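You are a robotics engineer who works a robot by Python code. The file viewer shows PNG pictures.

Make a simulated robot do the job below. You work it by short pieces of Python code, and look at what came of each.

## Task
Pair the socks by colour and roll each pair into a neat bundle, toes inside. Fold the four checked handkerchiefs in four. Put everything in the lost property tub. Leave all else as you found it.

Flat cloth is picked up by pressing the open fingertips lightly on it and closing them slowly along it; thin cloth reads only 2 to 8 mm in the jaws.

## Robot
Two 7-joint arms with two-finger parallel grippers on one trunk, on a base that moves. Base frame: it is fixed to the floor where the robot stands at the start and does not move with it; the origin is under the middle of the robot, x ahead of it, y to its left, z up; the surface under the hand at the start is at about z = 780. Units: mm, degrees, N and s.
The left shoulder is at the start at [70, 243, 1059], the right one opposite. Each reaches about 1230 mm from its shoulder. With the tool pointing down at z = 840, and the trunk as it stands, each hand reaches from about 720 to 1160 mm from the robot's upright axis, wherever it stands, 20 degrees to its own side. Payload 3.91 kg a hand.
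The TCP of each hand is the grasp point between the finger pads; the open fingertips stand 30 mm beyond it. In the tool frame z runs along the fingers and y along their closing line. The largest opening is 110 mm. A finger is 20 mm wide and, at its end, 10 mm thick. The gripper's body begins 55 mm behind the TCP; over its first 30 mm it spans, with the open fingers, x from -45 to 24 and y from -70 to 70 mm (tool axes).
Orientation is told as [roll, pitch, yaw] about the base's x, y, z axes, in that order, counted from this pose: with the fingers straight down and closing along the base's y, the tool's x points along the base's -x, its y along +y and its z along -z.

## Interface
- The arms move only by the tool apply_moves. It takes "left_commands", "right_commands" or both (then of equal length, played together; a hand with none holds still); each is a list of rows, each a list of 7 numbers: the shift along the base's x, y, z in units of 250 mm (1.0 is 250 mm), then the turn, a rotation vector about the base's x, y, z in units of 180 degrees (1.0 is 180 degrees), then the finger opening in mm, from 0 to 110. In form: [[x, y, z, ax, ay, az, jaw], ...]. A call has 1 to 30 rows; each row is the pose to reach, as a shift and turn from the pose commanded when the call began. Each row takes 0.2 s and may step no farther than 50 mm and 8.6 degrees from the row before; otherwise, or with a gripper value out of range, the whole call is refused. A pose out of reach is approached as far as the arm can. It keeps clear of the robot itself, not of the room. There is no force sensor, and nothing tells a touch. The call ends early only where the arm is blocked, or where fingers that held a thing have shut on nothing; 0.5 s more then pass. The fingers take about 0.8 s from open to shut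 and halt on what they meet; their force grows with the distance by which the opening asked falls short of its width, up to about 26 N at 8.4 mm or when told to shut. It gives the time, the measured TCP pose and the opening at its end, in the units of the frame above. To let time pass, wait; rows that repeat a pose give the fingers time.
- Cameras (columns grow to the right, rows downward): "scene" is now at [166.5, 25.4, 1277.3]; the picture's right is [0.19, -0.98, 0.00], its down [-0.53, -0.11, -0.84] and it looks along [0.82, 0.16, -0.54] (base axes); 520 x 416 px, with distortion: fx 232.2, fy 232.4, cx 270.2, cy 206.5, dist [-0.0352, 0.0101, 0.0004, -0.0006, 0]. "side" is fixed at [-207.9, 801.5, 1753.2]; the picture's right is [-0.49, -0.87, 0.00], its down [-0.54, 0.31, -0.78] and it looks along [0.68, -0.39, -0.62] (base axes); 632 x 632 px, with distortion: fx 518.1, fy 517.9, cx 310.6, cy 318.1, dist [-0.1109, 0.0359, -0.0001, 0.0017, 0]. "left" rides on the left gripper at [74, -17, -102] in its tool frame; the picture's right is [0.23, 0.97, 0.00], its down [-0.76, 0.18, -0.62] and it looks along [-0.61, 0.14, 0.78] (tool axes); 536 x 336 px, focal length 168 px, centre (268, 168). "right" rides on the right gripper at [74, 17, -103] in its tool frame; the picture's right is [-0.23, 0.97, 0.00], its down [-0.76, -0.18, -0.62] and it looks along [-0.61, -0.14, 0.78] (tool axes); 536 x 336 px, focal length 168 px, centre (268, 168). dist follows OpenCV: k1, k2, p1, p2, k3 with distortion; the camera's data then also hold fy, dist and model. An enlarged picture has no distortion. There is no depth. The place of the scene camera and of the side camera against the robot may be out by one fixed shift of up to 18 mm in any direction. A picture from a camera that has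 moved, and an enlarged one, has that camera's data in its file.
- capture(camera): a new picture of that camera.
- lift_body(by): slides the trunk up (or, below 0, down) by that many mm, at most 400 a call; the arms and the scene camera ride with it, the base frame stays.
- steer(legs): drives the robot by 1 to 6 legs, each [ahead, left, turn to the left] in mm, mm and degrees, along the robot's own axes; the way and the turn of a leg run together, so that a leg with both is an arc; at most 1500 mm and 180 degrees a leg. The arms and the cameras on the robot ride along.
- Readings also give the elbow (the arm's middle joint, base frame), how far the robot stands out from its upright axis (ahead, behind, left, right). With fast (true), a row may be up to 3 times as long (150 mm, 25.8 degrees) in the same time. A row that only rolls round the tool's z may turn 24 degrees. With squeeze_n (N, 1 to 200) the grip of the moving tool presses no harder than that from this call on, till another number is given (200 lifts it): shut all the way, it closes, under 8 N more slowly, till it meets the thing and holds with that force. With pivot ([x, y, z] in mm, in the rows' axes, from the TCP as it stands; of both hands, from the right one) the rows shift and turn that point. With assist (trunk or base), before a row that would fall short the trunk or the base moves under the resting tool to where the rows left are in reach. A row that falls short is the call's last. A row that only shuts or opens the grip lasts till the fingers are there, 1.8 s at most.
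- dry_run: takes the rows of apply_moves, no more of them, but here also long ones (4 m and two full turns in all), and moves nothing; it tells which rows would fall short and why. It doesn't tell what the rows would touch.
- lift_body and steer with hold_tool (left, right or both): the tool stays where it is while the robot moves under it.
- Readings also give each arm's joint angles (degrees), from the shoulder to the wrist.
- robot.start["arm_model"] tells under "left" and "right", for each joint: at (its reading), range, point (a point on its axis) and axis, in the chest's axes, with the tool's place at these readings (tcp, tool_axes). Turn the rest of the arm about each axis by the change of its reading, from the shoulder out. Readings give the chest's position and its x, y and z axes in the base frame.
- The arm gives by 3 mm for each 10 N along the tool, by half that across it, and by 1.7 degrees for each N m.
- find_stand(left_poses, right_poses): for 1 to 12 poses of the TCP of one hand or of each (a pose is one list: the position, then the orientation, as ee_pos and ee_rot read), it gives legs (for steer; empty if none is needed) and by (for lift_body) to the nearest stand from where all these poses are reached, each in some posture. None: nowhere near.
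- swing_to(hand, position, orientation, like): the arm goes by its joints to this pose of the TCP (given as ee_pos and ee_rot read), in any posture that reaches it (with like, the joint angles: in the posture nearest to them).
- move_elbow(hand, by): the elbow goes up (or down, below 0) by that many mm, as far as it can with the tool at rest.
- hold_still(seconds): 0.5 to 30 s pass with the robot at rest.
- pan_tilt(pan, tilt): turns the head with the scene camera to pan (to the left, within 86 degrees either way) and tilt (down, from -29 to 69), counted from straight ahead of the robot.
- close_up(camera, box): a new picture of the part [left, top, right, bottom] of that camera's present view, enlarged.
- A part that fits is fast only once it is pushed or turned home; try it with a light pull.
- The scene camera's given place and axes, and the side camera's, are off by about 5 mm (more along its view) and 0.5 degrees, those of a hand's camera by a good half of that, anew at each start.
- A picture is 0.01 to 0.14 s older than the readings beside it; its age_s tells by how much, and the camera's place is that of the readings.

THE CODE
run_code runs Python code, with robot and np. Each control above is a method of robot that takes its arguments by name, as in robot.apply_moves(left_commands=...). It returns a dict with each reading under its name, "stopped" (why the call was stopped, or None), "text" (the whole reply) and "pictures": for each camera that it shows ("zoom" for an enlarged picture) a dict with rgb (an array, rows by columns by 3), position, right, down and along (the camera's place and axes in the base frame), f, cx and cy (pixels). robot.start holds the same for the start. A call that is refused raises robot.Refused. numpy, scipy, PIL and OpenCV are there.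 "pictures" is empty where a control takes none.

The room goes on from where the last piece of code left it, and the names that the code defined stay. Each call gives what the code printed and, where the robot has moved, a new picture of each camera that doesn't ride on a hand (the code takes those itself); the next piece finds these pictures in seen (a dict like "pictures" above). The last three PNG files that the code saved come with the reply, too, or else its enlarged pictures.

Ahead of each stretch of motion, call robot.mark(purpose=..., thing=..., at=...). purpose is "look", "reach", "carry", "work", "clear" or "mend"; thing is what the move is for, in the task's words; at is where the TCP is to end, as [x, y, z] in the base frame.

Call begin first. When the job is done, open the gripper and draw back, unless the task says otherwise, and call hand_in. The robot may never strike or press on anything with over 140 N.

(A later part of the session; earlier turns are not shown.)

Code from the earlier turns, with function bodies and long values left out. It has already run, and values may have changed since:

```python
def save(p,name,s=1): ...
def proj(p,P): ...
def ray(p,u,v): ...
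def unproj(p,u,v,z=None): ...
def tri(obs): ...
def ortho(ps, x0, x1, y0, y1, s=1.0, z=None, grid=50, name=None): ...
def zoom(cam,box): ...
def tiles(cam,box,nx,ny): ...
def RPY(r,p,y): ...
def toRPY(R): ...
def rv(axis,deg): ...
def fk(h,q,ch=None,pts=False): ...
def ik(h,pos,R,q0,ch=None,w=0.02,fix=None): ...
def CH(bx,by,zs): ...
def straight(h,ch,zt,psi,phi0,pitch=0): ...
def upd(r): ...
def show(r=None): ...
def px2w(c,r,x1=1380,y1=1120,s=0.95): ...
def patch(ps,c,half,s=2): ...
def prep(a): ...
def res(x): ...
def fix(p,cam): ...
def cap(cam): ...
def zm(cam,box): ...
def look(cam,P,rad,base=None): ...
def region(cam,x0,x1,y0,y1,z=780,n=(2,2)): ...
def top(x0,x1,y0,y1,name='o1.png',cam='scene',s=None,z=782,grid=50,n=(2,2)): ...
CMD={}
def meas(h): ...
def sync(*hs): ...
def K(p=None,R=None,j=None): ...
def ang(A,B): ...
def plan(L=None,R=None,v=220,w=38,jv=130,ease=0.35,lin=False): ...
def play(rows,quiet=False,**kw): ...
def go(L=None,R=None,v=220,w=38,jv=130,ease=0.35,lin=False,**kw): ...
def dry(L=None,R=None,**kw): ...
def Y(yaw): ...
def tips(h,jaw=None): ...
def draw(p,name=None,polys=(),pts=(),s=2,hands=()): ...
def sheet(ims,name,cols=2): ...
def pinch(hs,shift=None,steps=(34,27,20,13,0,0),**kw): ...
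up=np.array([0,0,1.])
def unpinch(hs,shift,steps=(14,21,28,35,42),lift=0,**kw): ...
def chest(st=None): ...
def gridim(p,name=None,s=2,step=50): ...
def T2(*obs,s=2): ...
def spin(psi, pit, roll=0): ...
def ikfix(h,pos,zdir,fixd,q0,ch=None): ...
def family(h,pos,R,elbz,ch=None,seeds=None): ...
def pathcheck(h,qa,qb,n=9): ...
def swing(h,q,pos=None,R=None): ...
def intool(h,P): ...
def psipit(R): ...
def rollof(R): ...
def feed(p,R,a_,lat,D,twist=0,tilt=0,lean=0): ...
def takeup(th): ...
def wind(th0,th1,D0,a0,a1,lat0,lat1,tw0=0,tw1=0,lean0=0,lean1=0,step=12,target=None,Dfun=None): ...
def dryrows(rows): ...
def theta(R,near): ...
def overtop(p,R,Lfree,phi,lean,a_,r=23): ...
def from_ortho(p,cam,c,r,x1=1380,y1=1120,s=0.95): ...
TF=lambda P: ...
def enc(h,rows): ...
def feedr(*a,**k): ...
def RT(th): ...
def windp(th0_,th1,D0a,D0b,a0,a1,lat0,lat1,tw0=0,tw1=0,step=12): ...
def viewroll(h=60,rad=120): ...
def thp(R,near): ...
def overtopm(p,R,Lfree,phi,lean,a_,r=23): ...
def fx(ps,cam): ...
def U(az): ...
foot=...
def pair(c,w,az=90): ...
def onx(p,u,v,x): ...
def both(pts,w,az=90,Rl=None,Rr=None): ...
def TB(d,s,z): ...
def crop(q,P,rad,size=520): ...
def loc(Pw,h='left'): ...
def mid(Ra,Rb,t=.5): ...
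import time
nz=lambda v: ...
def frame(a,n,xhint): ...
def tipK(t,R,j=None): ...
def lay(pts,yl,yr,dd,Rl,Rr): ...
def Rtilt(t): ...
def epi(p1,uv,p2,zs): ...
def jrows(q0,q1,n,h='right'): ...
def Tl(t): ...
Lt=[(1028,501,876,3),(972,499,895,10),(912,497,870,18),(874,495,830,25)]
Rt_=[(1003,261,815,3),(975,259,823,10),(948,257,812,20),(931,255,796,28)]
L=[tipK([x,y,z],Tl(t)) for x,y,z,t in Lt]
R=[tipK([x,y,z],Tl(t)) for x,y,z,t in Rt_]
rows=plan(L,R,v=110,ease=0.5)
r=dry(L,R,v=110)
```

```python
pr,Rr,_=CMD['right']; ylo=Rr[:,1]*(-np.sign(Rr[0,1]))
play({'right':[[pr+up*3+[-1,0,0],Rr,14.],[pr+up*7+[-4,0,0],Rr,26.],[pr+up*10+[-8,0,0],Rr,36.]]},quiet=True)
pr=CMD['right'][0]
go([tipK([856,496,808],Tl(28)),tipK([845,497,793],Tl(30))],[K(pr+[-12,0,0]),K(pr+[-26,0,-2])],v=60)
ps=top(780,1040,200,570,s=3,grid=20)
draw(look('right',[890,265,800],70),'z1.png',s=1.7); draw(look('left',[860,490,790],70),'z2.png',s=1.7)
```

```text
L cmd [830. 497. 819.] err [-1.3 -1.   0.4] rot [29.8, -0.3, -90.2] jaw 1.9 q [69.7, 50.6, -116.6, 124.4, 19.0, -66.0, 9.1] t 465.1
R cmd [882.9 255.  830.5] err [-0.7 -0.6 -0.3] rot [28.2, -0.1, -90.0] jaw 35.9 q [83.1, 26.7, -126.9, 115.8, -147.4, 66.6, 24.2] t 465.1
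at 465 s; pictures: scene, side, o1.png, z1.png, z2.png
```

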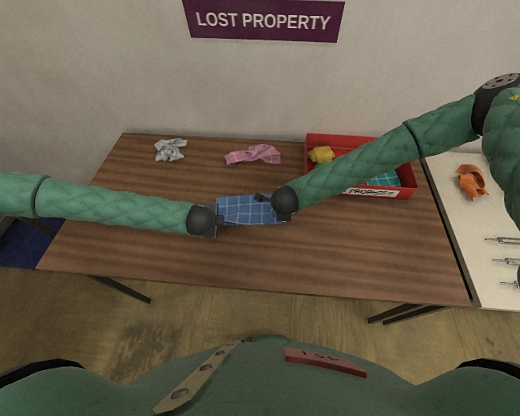

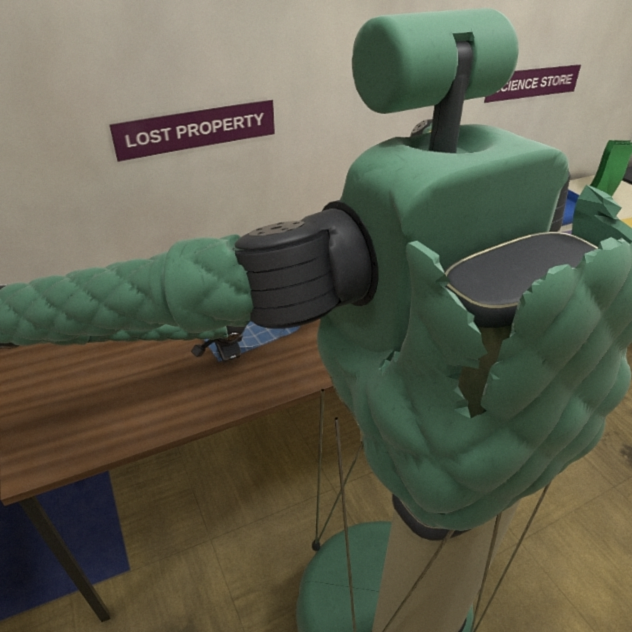

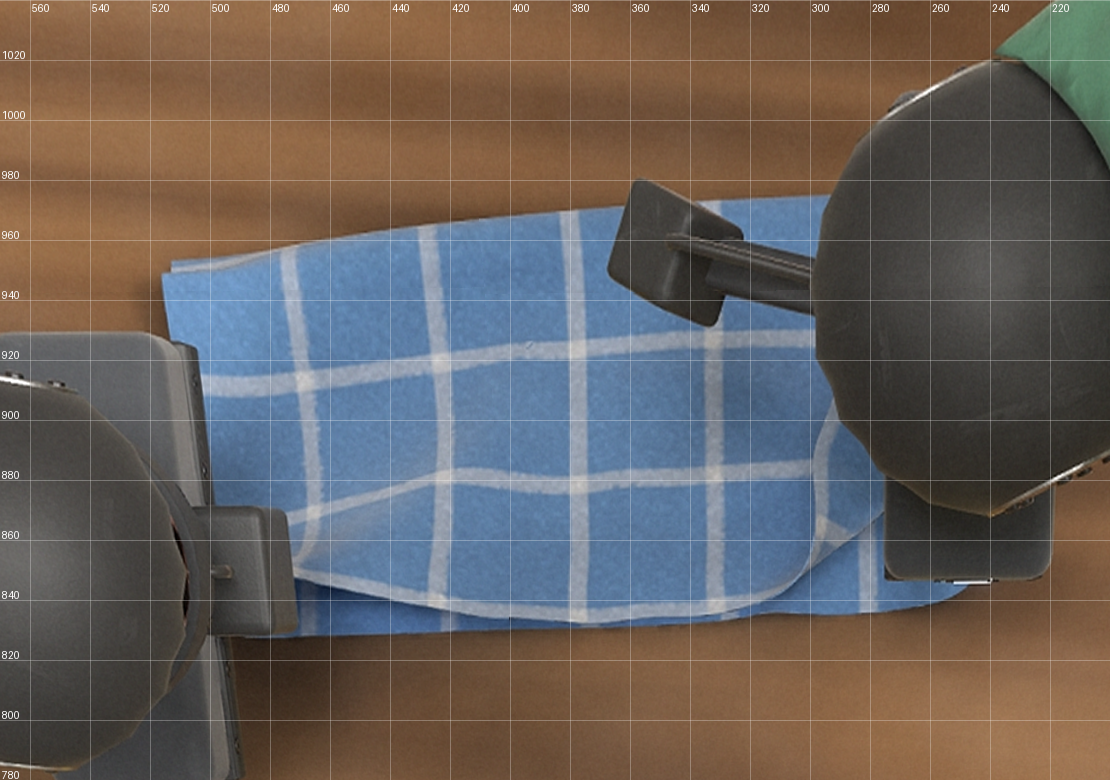

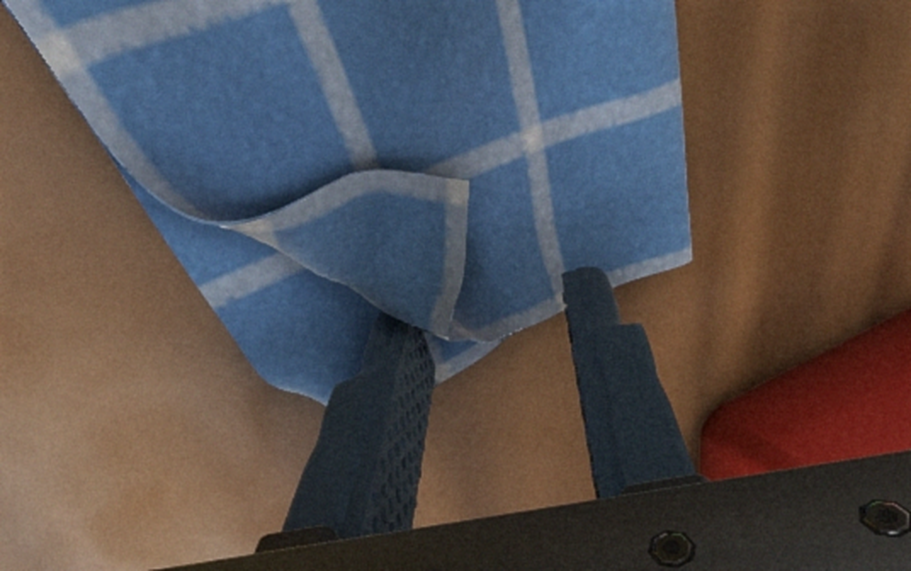

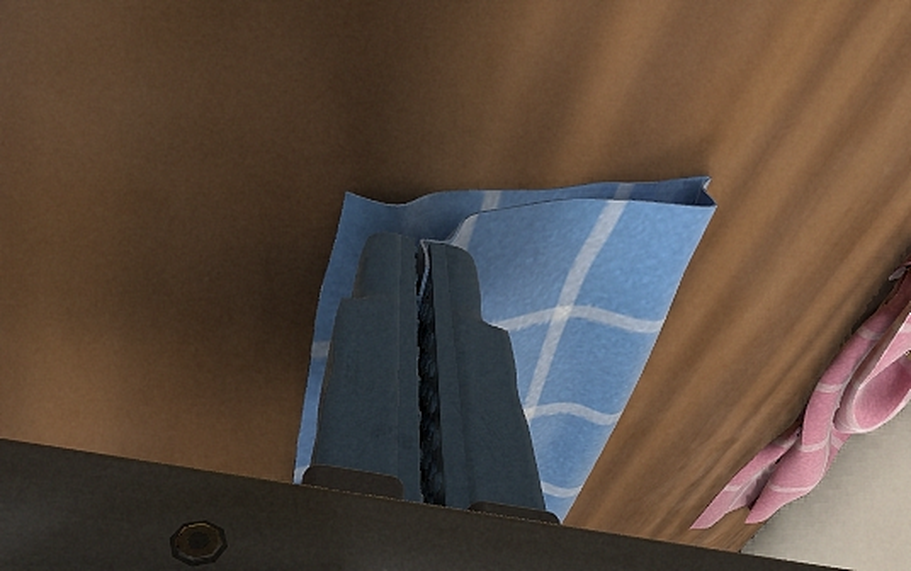

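```python
Rb=look('right',[890,265,800],70); Zb=look('scene',[880,290,800],60)
draw(Rb,'z1.png'); draw(Zb,'z2.png')
print([np.round(unproj(Rb,468/1.7,181/1.7,z)) for z in (800,810,820,830,840)])
print([np.round(unproj(Rb,448/1.7,337/1.7,z)) for z in (800,810,820,830)])
print(np.round(np.array(tips('right'))[:,:4]))
```

```text
[array([900., 288., 800.]), array([896., 291., 810.]), array([892., 294., 820.]), array([888., 297., 830.]), array([885., 300., 840.])]
[array([884., 254., 800.]), array([881., 259., 810.]), array([879., 265., 820.]), array([876., 271., 830.])]
[[[881. 244. 795.]
  [881. 264. 795.]
  [872. 264. 791.]
  [872. 244. 791.]]

 [[912. 244. 812.]
  [912. 264. 812.]
  [921. 264. 817.]
  [921. 244. 817.]]]
at 465 s; pictures: z1.png, z2.png
```

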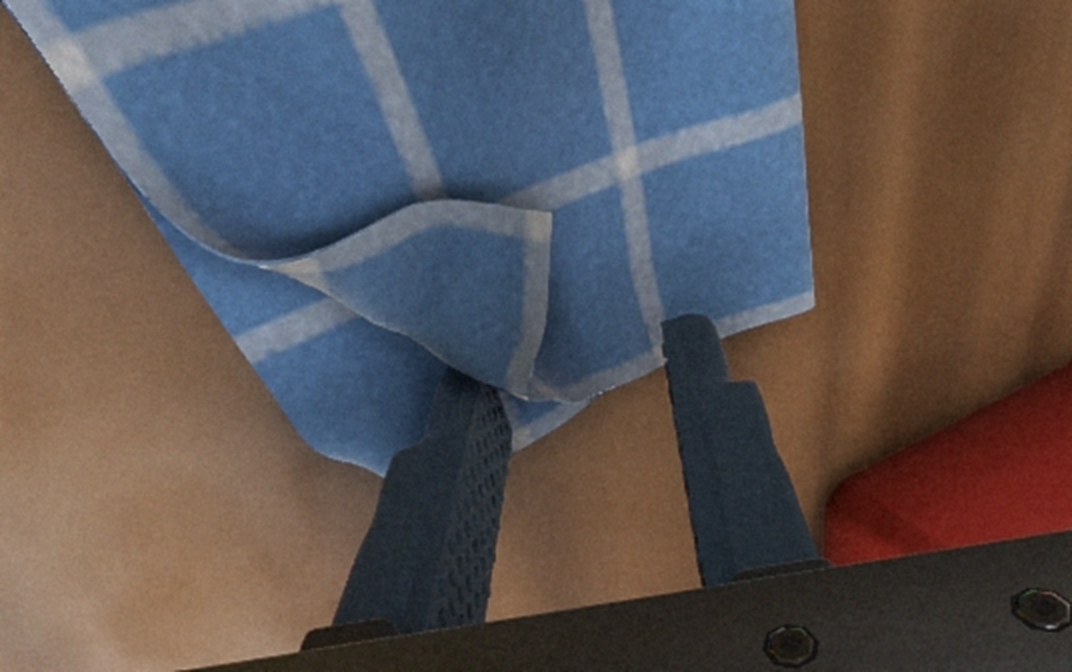

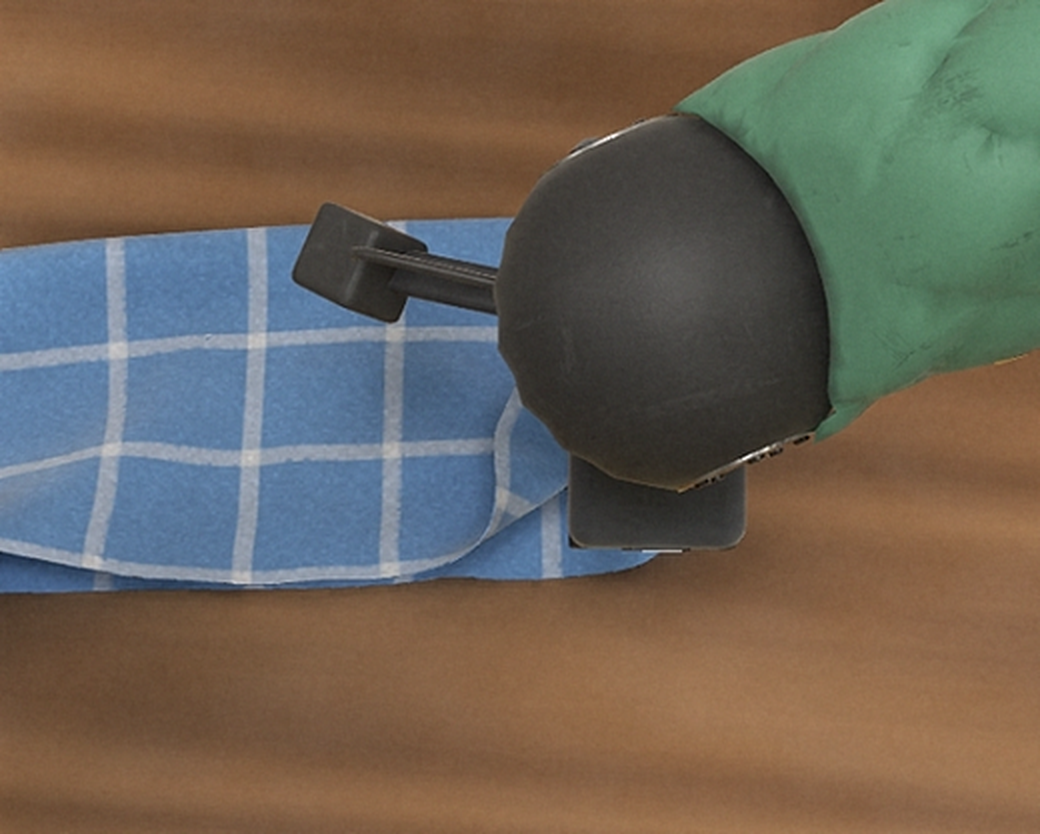

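```python
pl,Rl,_=CMD['left']; yu=Rl[:,1]*np.sign(Rl[0,1])
robot.mark(purpose='mend',thing='blue handkerchief',at=[845,245,835])
R=[tipK([893,246,830],Tl(22),26),tipK([918,285,826],Tl(8),12),tipK([922,297,802],Tl(0),12),tipK([912,291,790],Tl(0)),tipK([882,270,790],Tl(0)),tipK([858,253,796],Tl(0)),tipK([838,240,806],Tl(0))]
L=[K(pl+yu*3+[0,0,-1.5],None,13),K(pl+yu*6+[0,0,-1.5],None,15),K(pl+yu*6+[-10,0,-4]),K(pl+yu*6+[-22,0,-5]),K(pl+yu*6+[-34,0,-2]),K(pl+[-40,8,30]),K(pl+[-36,30,70],Tl(20))]
r=dry(L,R,v=70,w=40)
if 'every row' in r['text']:
    go(L,R,v=70,w=40)
    ps=top(780,1040,200,570,s=3,grid=20)
    draw(look('right',[880,265,800],70),'z1.png',s=1.7); draw(look('left',[880,490,790],80),'z2.png',s=1.7)
```

```text
19 rows: every row is in reach
L cmd [794. 527. 889.] err [-1.5 -0.7  0.8] rot [20.3, -0.3, -90.2] jaw 14.4 q [77.4, 57.1, -117.0, 132.2, 35.3, -66.9, 1.0] t 469.2
R cmd [838. 240. 836.] err [-0.4 -0.4  0.3] rot [0.5, -0.1, -90.1] jaw 12.9 q [86.3, 28.6, -125.9, 114.1, -112.0, 57.8, 3.9] t 469.2
at 469 s; pictures: scene, side, o1.png, z1.png, z2.png
```

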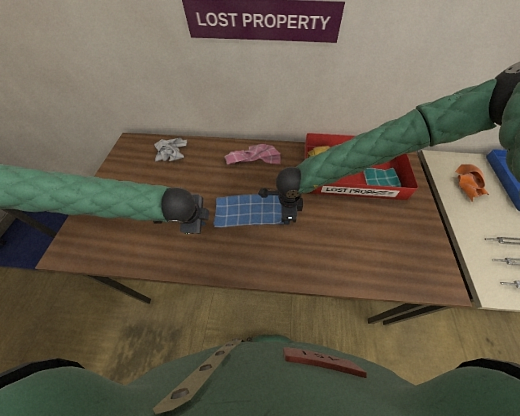

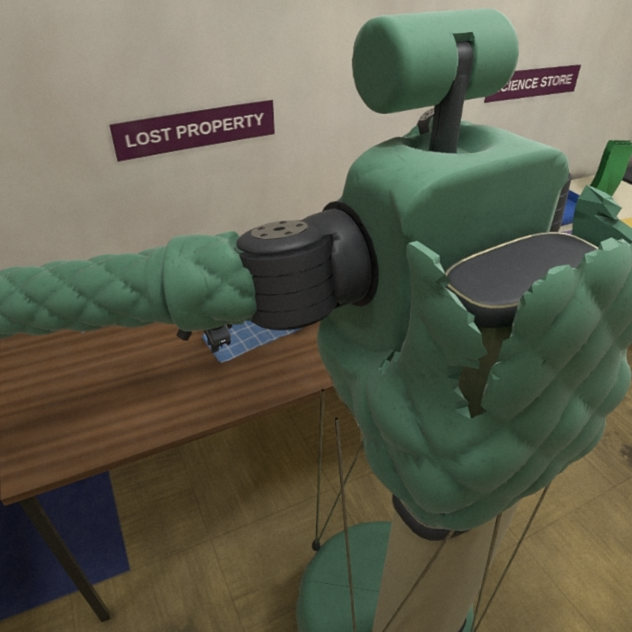

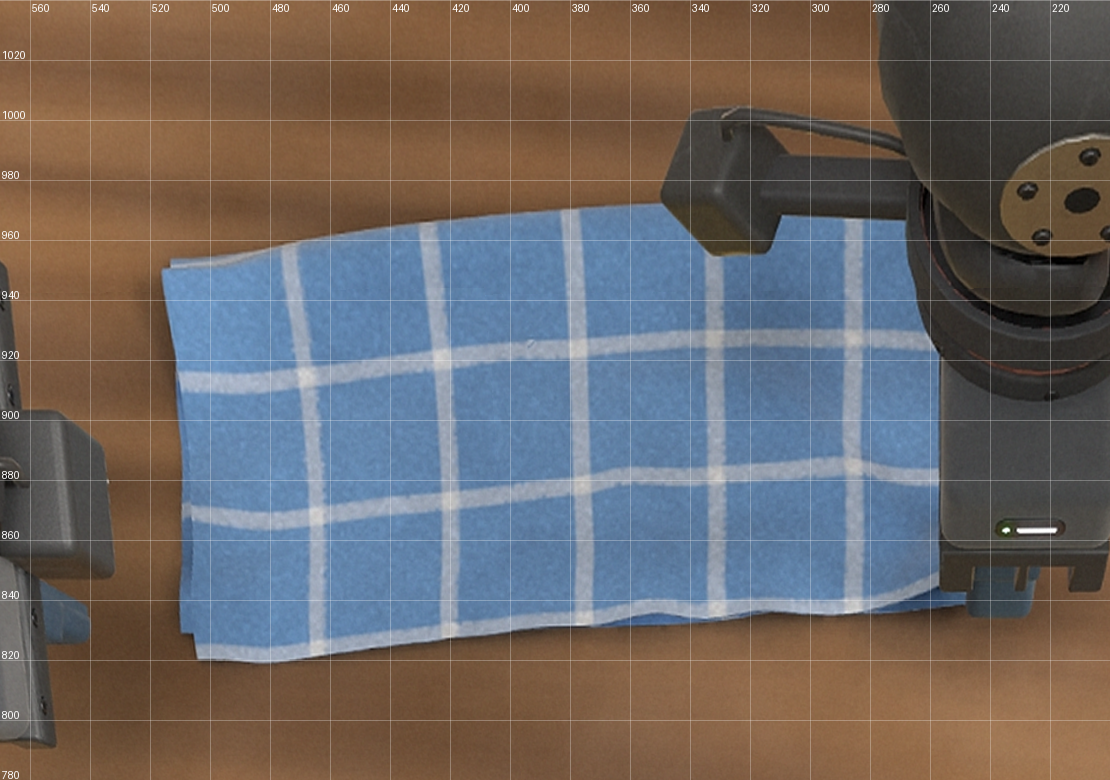

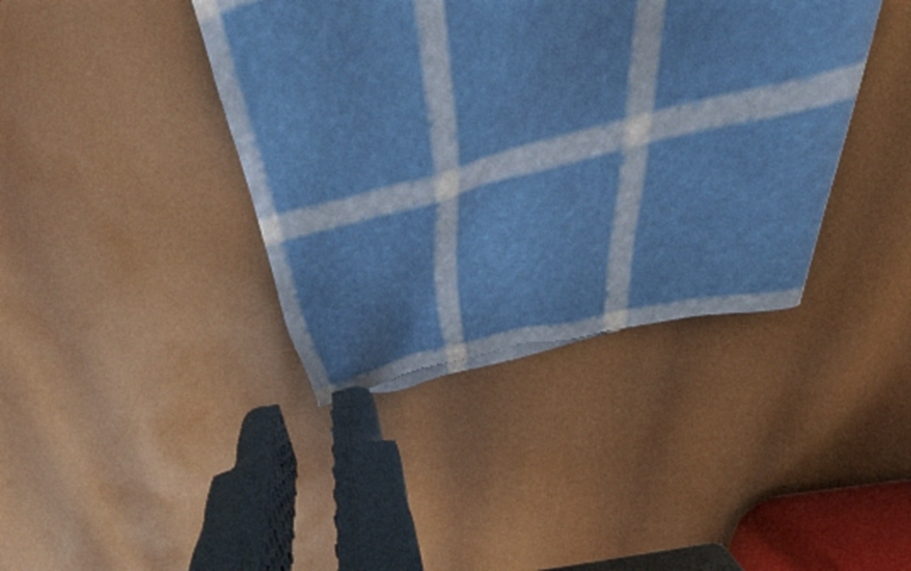

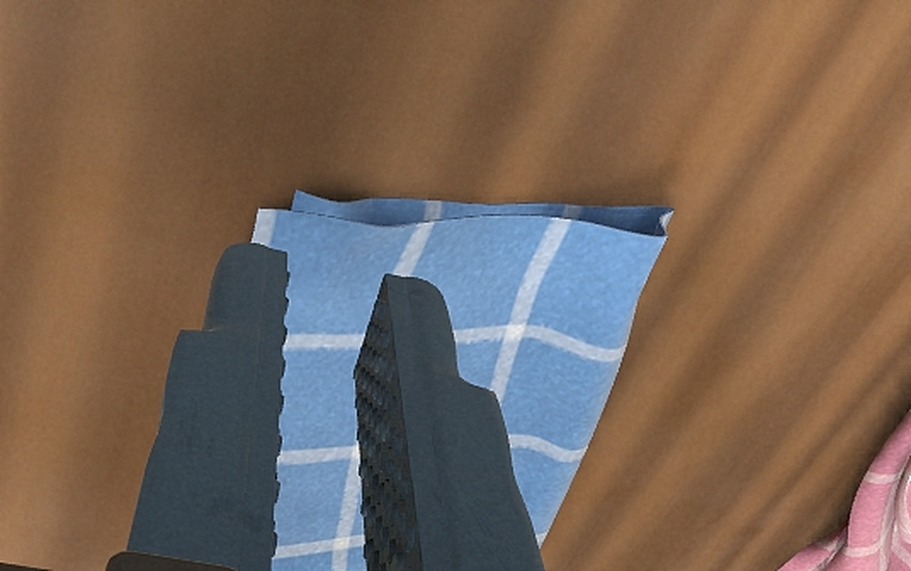

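```python
robot.mark(purpose='reach',thing='blue handkerchief',at=[900,374,862])
L=[K([850,600,940],mid(CMD['left'][1],Y(-20)),30),K([960,660,970],Y(-20),38)]
R=[K([862,295,872],Y(-50),35),K([900,374,860],Y(2),56)]
r=dry(L,R,w=45)
if 'every row' in r['text']:
    go(L,R,w=45)
    ps=top(780,1040,200,570,s=3,grid=20)
    a=cap('right'); a2=look('right',[900,374,783],45); ortho([a,a2],840,960,300,450,s=6,z=783,grid=10,name='o2.png'); draw(a,'h.png',polys=foot('right'))
```

```text
14 rows: every row is in reach
L cmd [960. 660. 970.] err [-1.3 -0.5  0.4] rot [0.2, -0.2, -19.9] jaw 37.4 q [83.1, 60.9, -103.0, 108.9, 79.5, -72.9, 29.7] t 472.5
R cmd [900. 374. 860.] err [-0.7  0.1 -0.1] rot [0.1, 0.3, 1.7] jaw 54.8 q [91.4, 12.4, -126.7, 101.4, -97.0, 53.8, -90.3] t 472.5
at 472 s; pictures: scene, side, o1.png, o2.png, h.png
```

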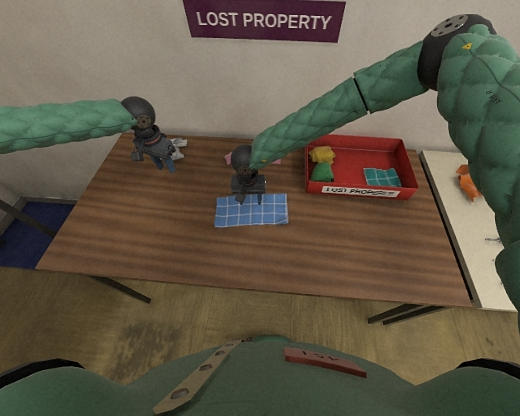

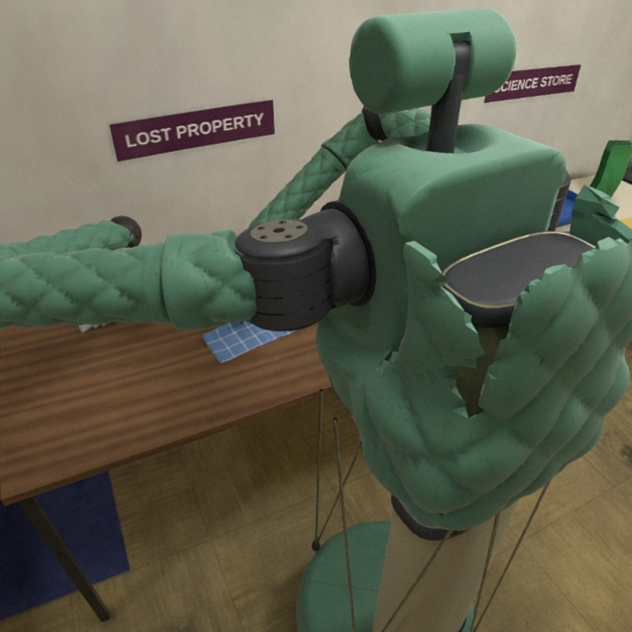

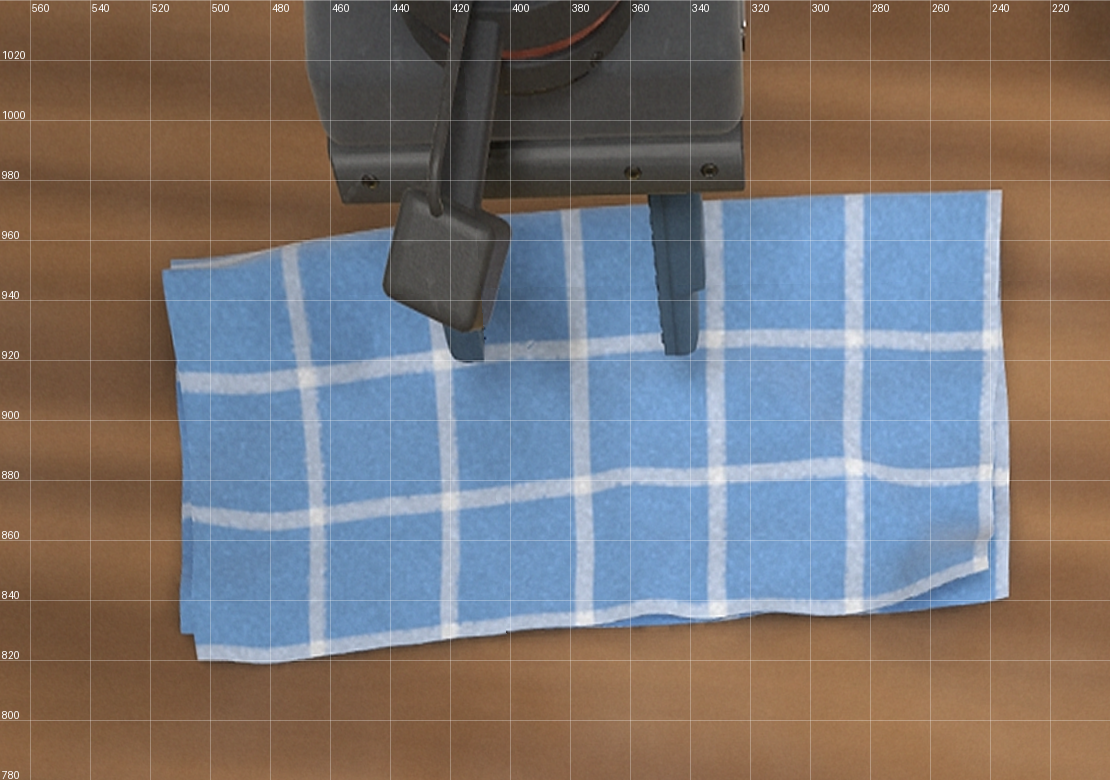

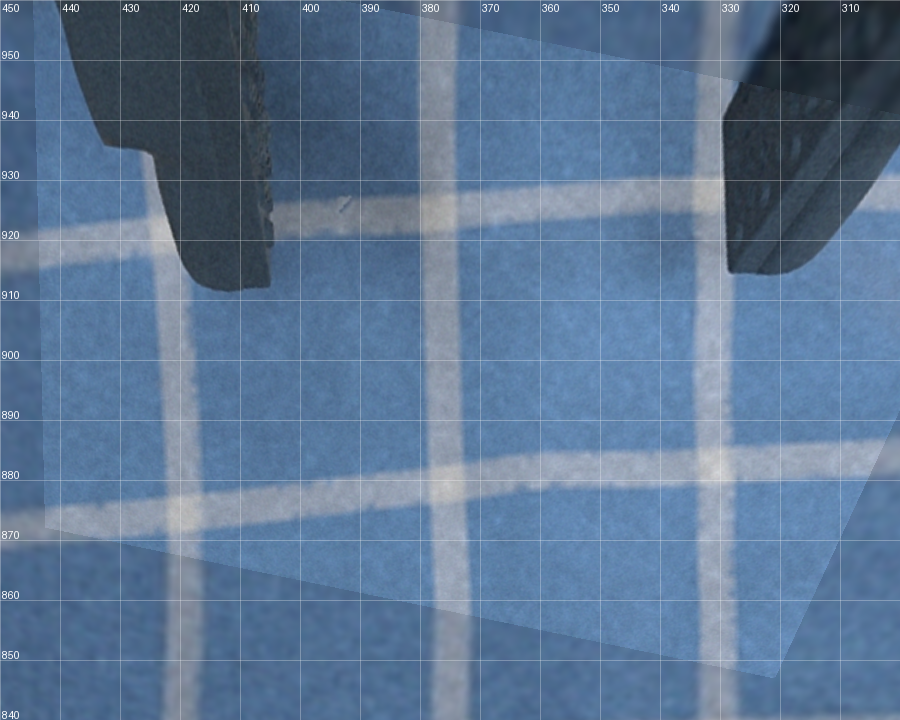

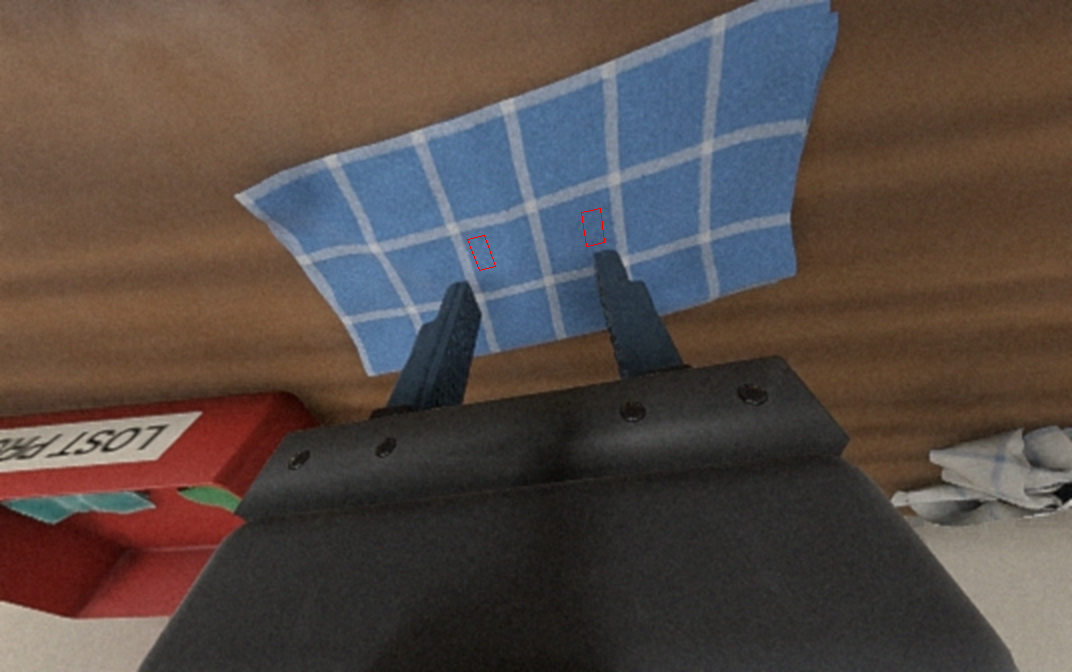

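```python
def pinch2(P,yaw,J=56,z=809.6):
    go(R=[K([P[0],P[1],826],Y(yaw),J),K([P[0],P[1],z])],v=[100,45])
    p,R,j=CMD['right']; xs=list(np.arange(J-5,12,-5))+[0]
    play({'right':[[p+[0.5*(-1)**i,0,0.04*i],R,float(x)] for i,x in enumerate(xs)]+[[p+up*0.6,R,0.]]})
robot.mark(purpose='work',thing='blue handkerchief',at=[902,373.3,810])
pinch2([902,373.3],2.5)
a=cap('right'); b=look('scene',[900,373,790],130)
draw(a,'h.png',s=1.6); draw(b,'z1.png',s=1.6); draw(look('right',[880,373,795],40),'z2.png',s=1.6)
```

```text
R cmd [902.  373.3 809.6] err [-0.4  0.1  2.3] rot [0.2, 0.0, 2.2] jaw 54.8 q [88.1, 11.1, -128.6, 97.8, -99.4, 51.4, -90.8] t 473.9
R cmd [902.  373.3 810.2] err [ 0.  -0.2  1.7] rot [0.3, 0.0, 2.4] jaw 7.8 q [88.0, 11.2, -128.5, 97.8, -99.4, 51.4, -91.0] t 482.1
at 482 s; pictures: scene, side, h.png, z1.png, z2.png
```

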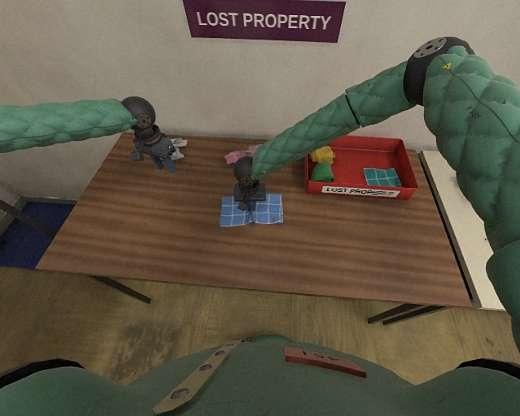

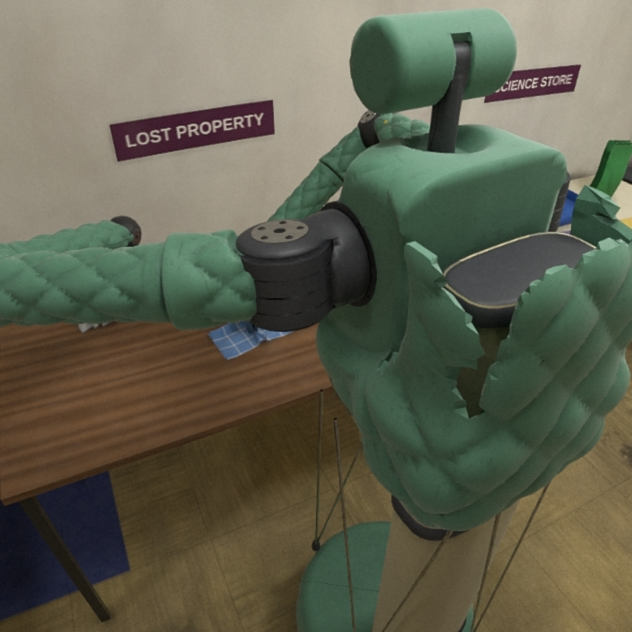

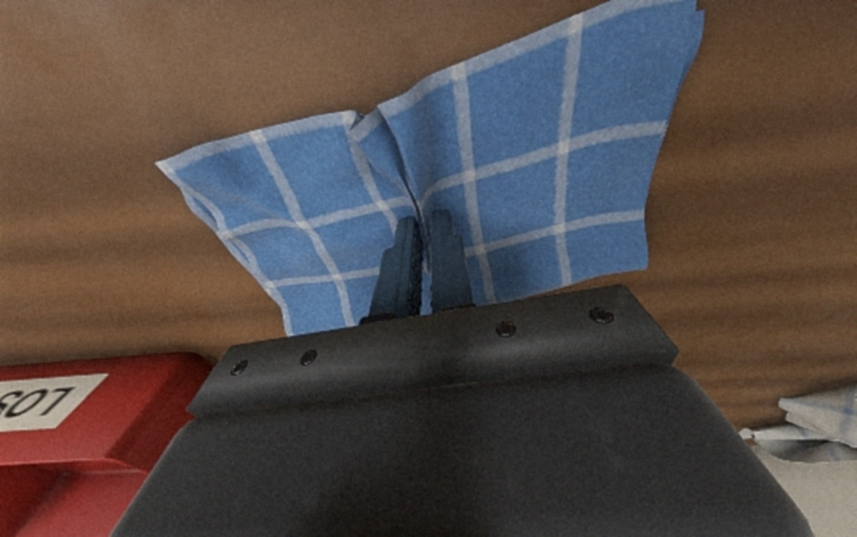

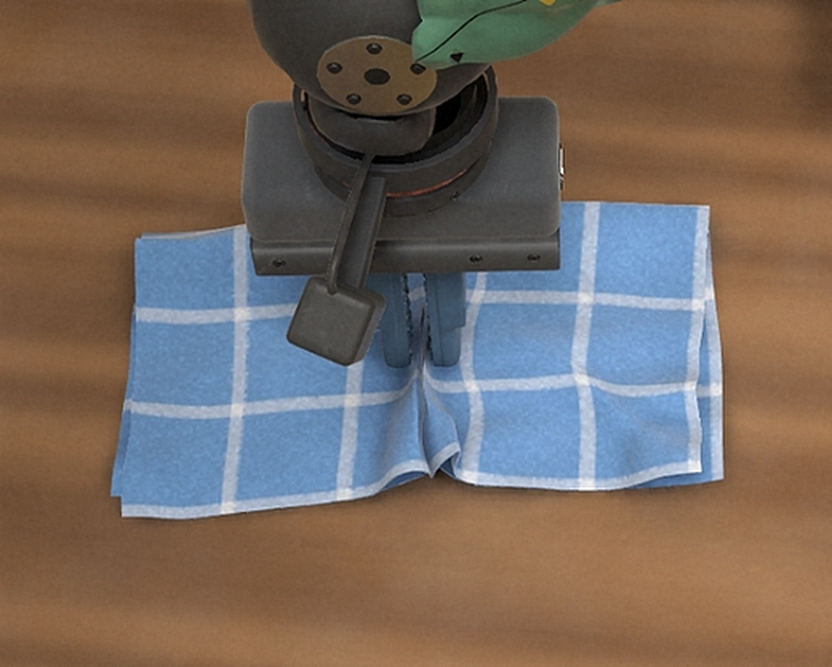

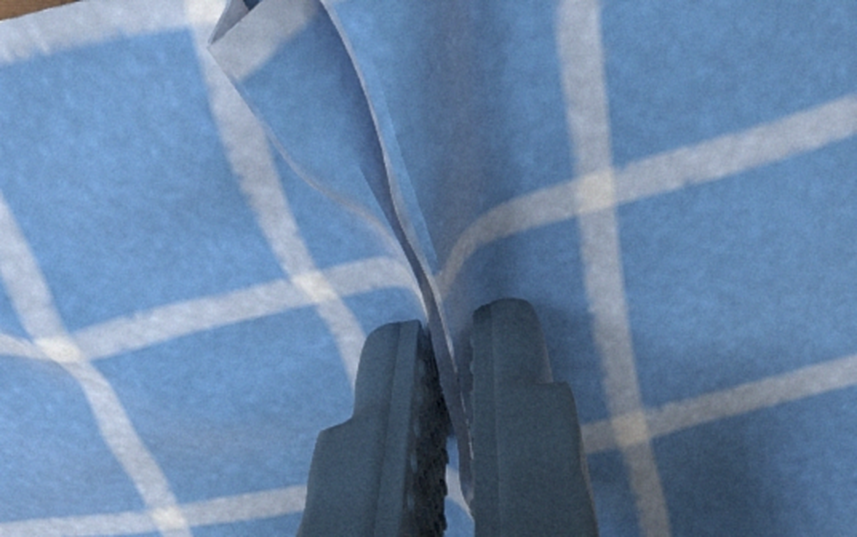

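```python
p,R,j=CMD['right']
r=play({'right':[[p+up*2,R,0.],[p+up*2,R,0.]]},squeeze_n=200)
print(r['text'][:900])
draw(look('right',[895,373,795],25),'z2.png',s=1.8); draw(look('scene',[880,373,795],40),'z1.png',s=1.8)
```

```text
R cmd [902.  373.3 812.2] err [-0.3 -0.2 -0.1] rot [0.3, 0.0, 2.4] jaw 3.3 q [88.0, 11.2, -128.5, 97.9, -99.4, 51.5, -91.0] t 482.8
t: 482.8
left_ee_pos: [959.2, 659.7, 970.3]
left_ee_rot: [0.1, -0.1, -19.9]
left_gripper_width: 37.4
left_joint angles: [83.8, 60.7, -103.9, 108.8, 79.9, -72.6, 29.6]
left_elbow: [610.0, 992.0, 1322.0]
right_ee_pos: [901.7, 373.1, 812.1]
right_ee_rot: [0.3, 0.0, 2.4]
right_gripper_width: 3.3
right_joint angles: [88.0, 11.2, -128.5, 97.9, -99.4, 51.5, -91.0]
right_elbow: [862.0, -21.0, 1322.0]
right joints allow a turn about the tool's z of: [270.0, -80.0]
trunk travel left (down, up): [-808.0, 132.0]
robot x, y, heading: [255.5, 290.0, 0.7]
stands out: [770.0, 270.0, 790.0, 400.0]
chest position: [267.0, 296.3, 1362.2]
chest axes: [[0.9999, 0.0103, -0.0098], [-0.0104, 0.9999, -0.0034], [0.0098, 0.0035, 0.9999]]
head pan, tilt: [0.0, 56.0]
at 483 s; pictures: scene, side, z2.png, z1.png
```

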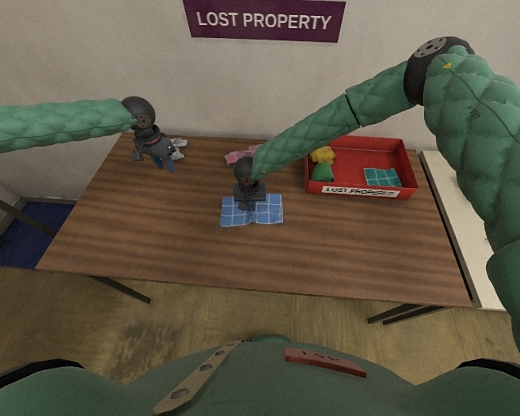

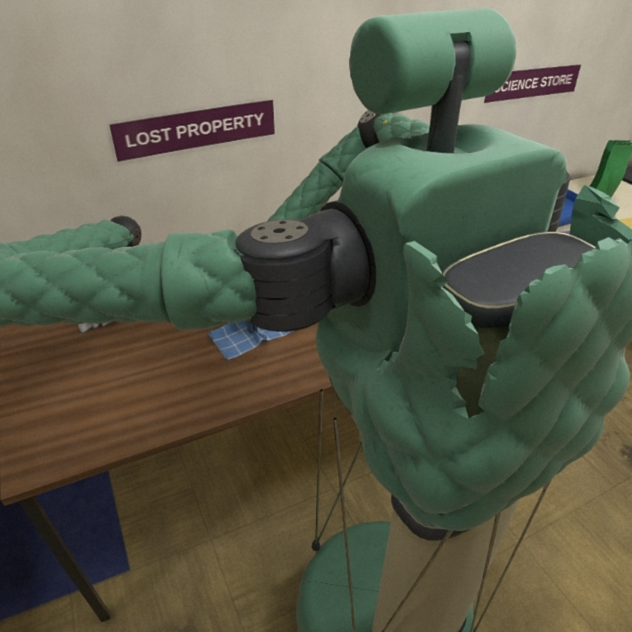

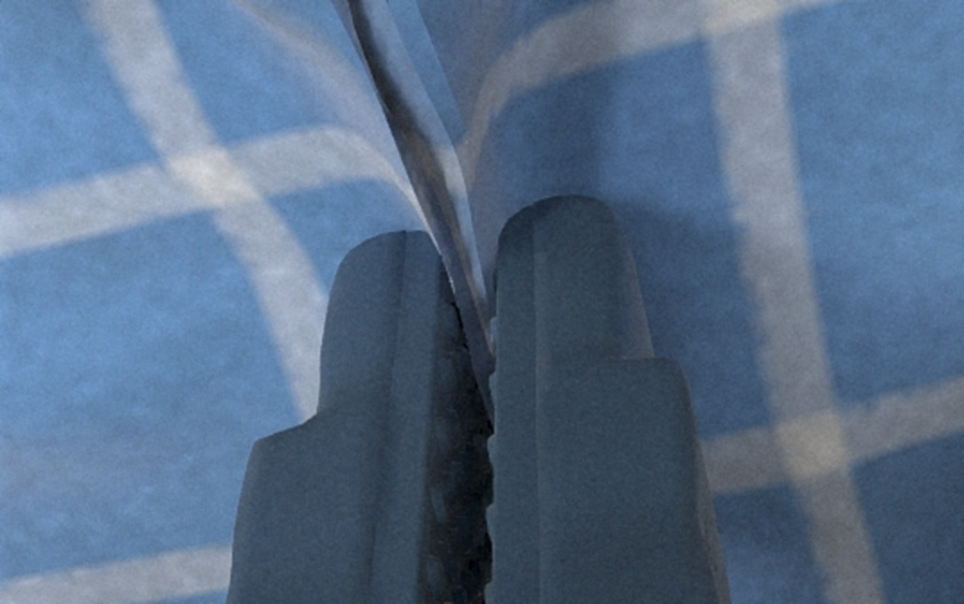

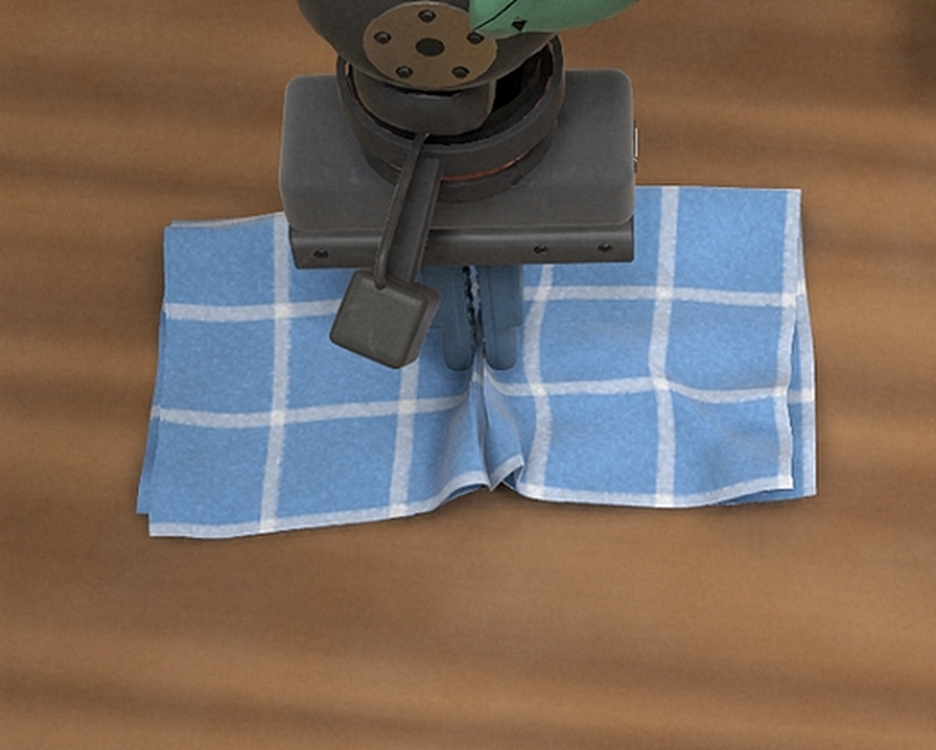

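```python
p,R,j=CMD['right']
robot.mark(purpose='work',thing='blue handkerchief',at=[902,373,877])
go(R=[K(p+up*65)],v=90)
draw(look('scene',[880,373,820],100),'z1.png',s=1.8); draw(look('side',[880,400,820],110),'z2.png',s=1.3); draw(cap('right'),'h.png',s=1.6)
```

```text
R cmd [902.  373.3 877.2] err [-0.3 -0.3 -0.4] rot [0.3, 0.0, 2.4] jaw 3.3 q [93.1, 12.8, -126.6, 102.5, -96.0, 53.9, -91.0] t 484.3
at 484 s; pictures: scene, side, z1.png, z2.png, h.png
```

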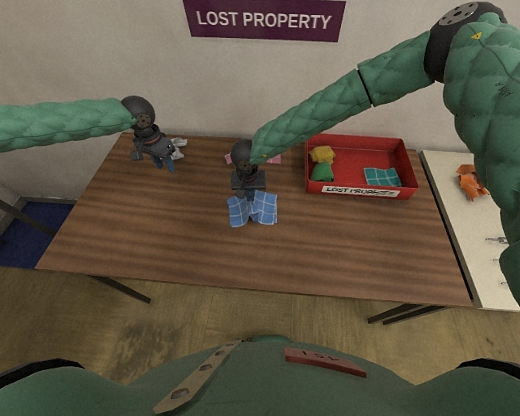

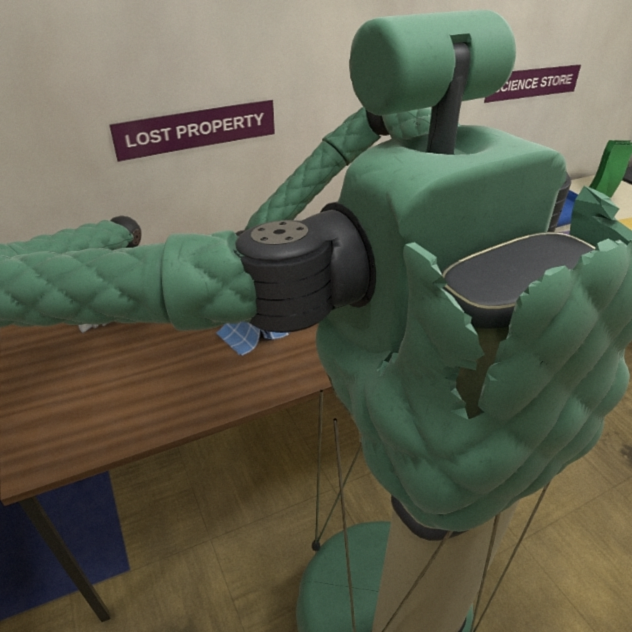

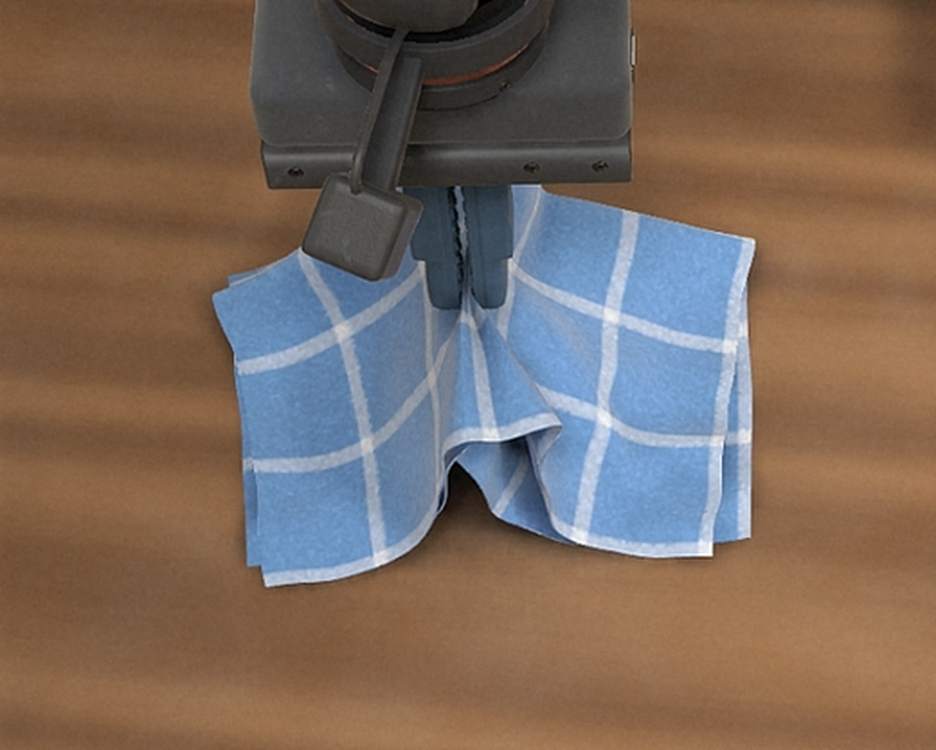

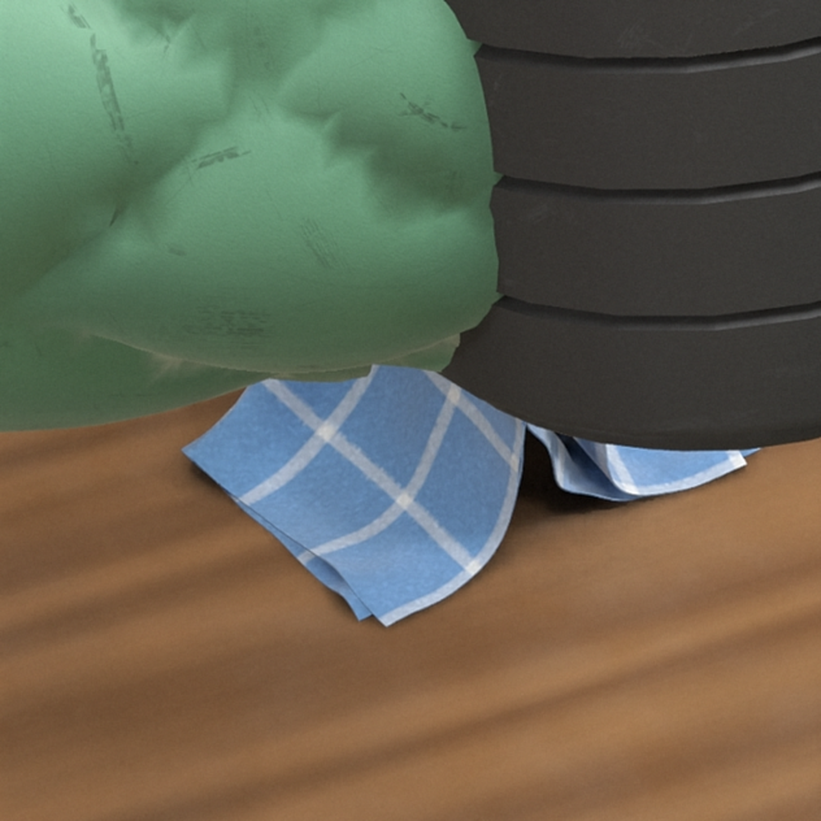

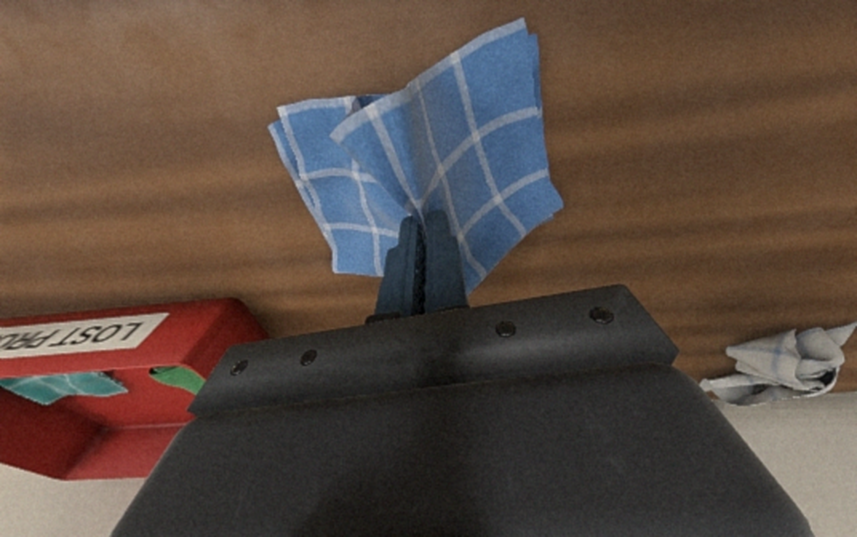

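```python
go(R=[K([904,370,940]),K([915,345,995])],v=110)
time.sleep(1)
draw(look('scene',[915,345,910],100),'z1.png',s=1.8); draw(look('right',[915,345,900],90),'h.png',s=1.6)
```

```text
R cmd [915. 345. 995.] err [-0.9  0.  -0.1] rot [0.3, 0.0, 2.4] jaw 3.3 q [101.4, 18.5, -122.6, 108.7, -88.8, 58.8, -95.0] t 486.3
at 487 s; pictures: scene, side, z1.png, h.png
```

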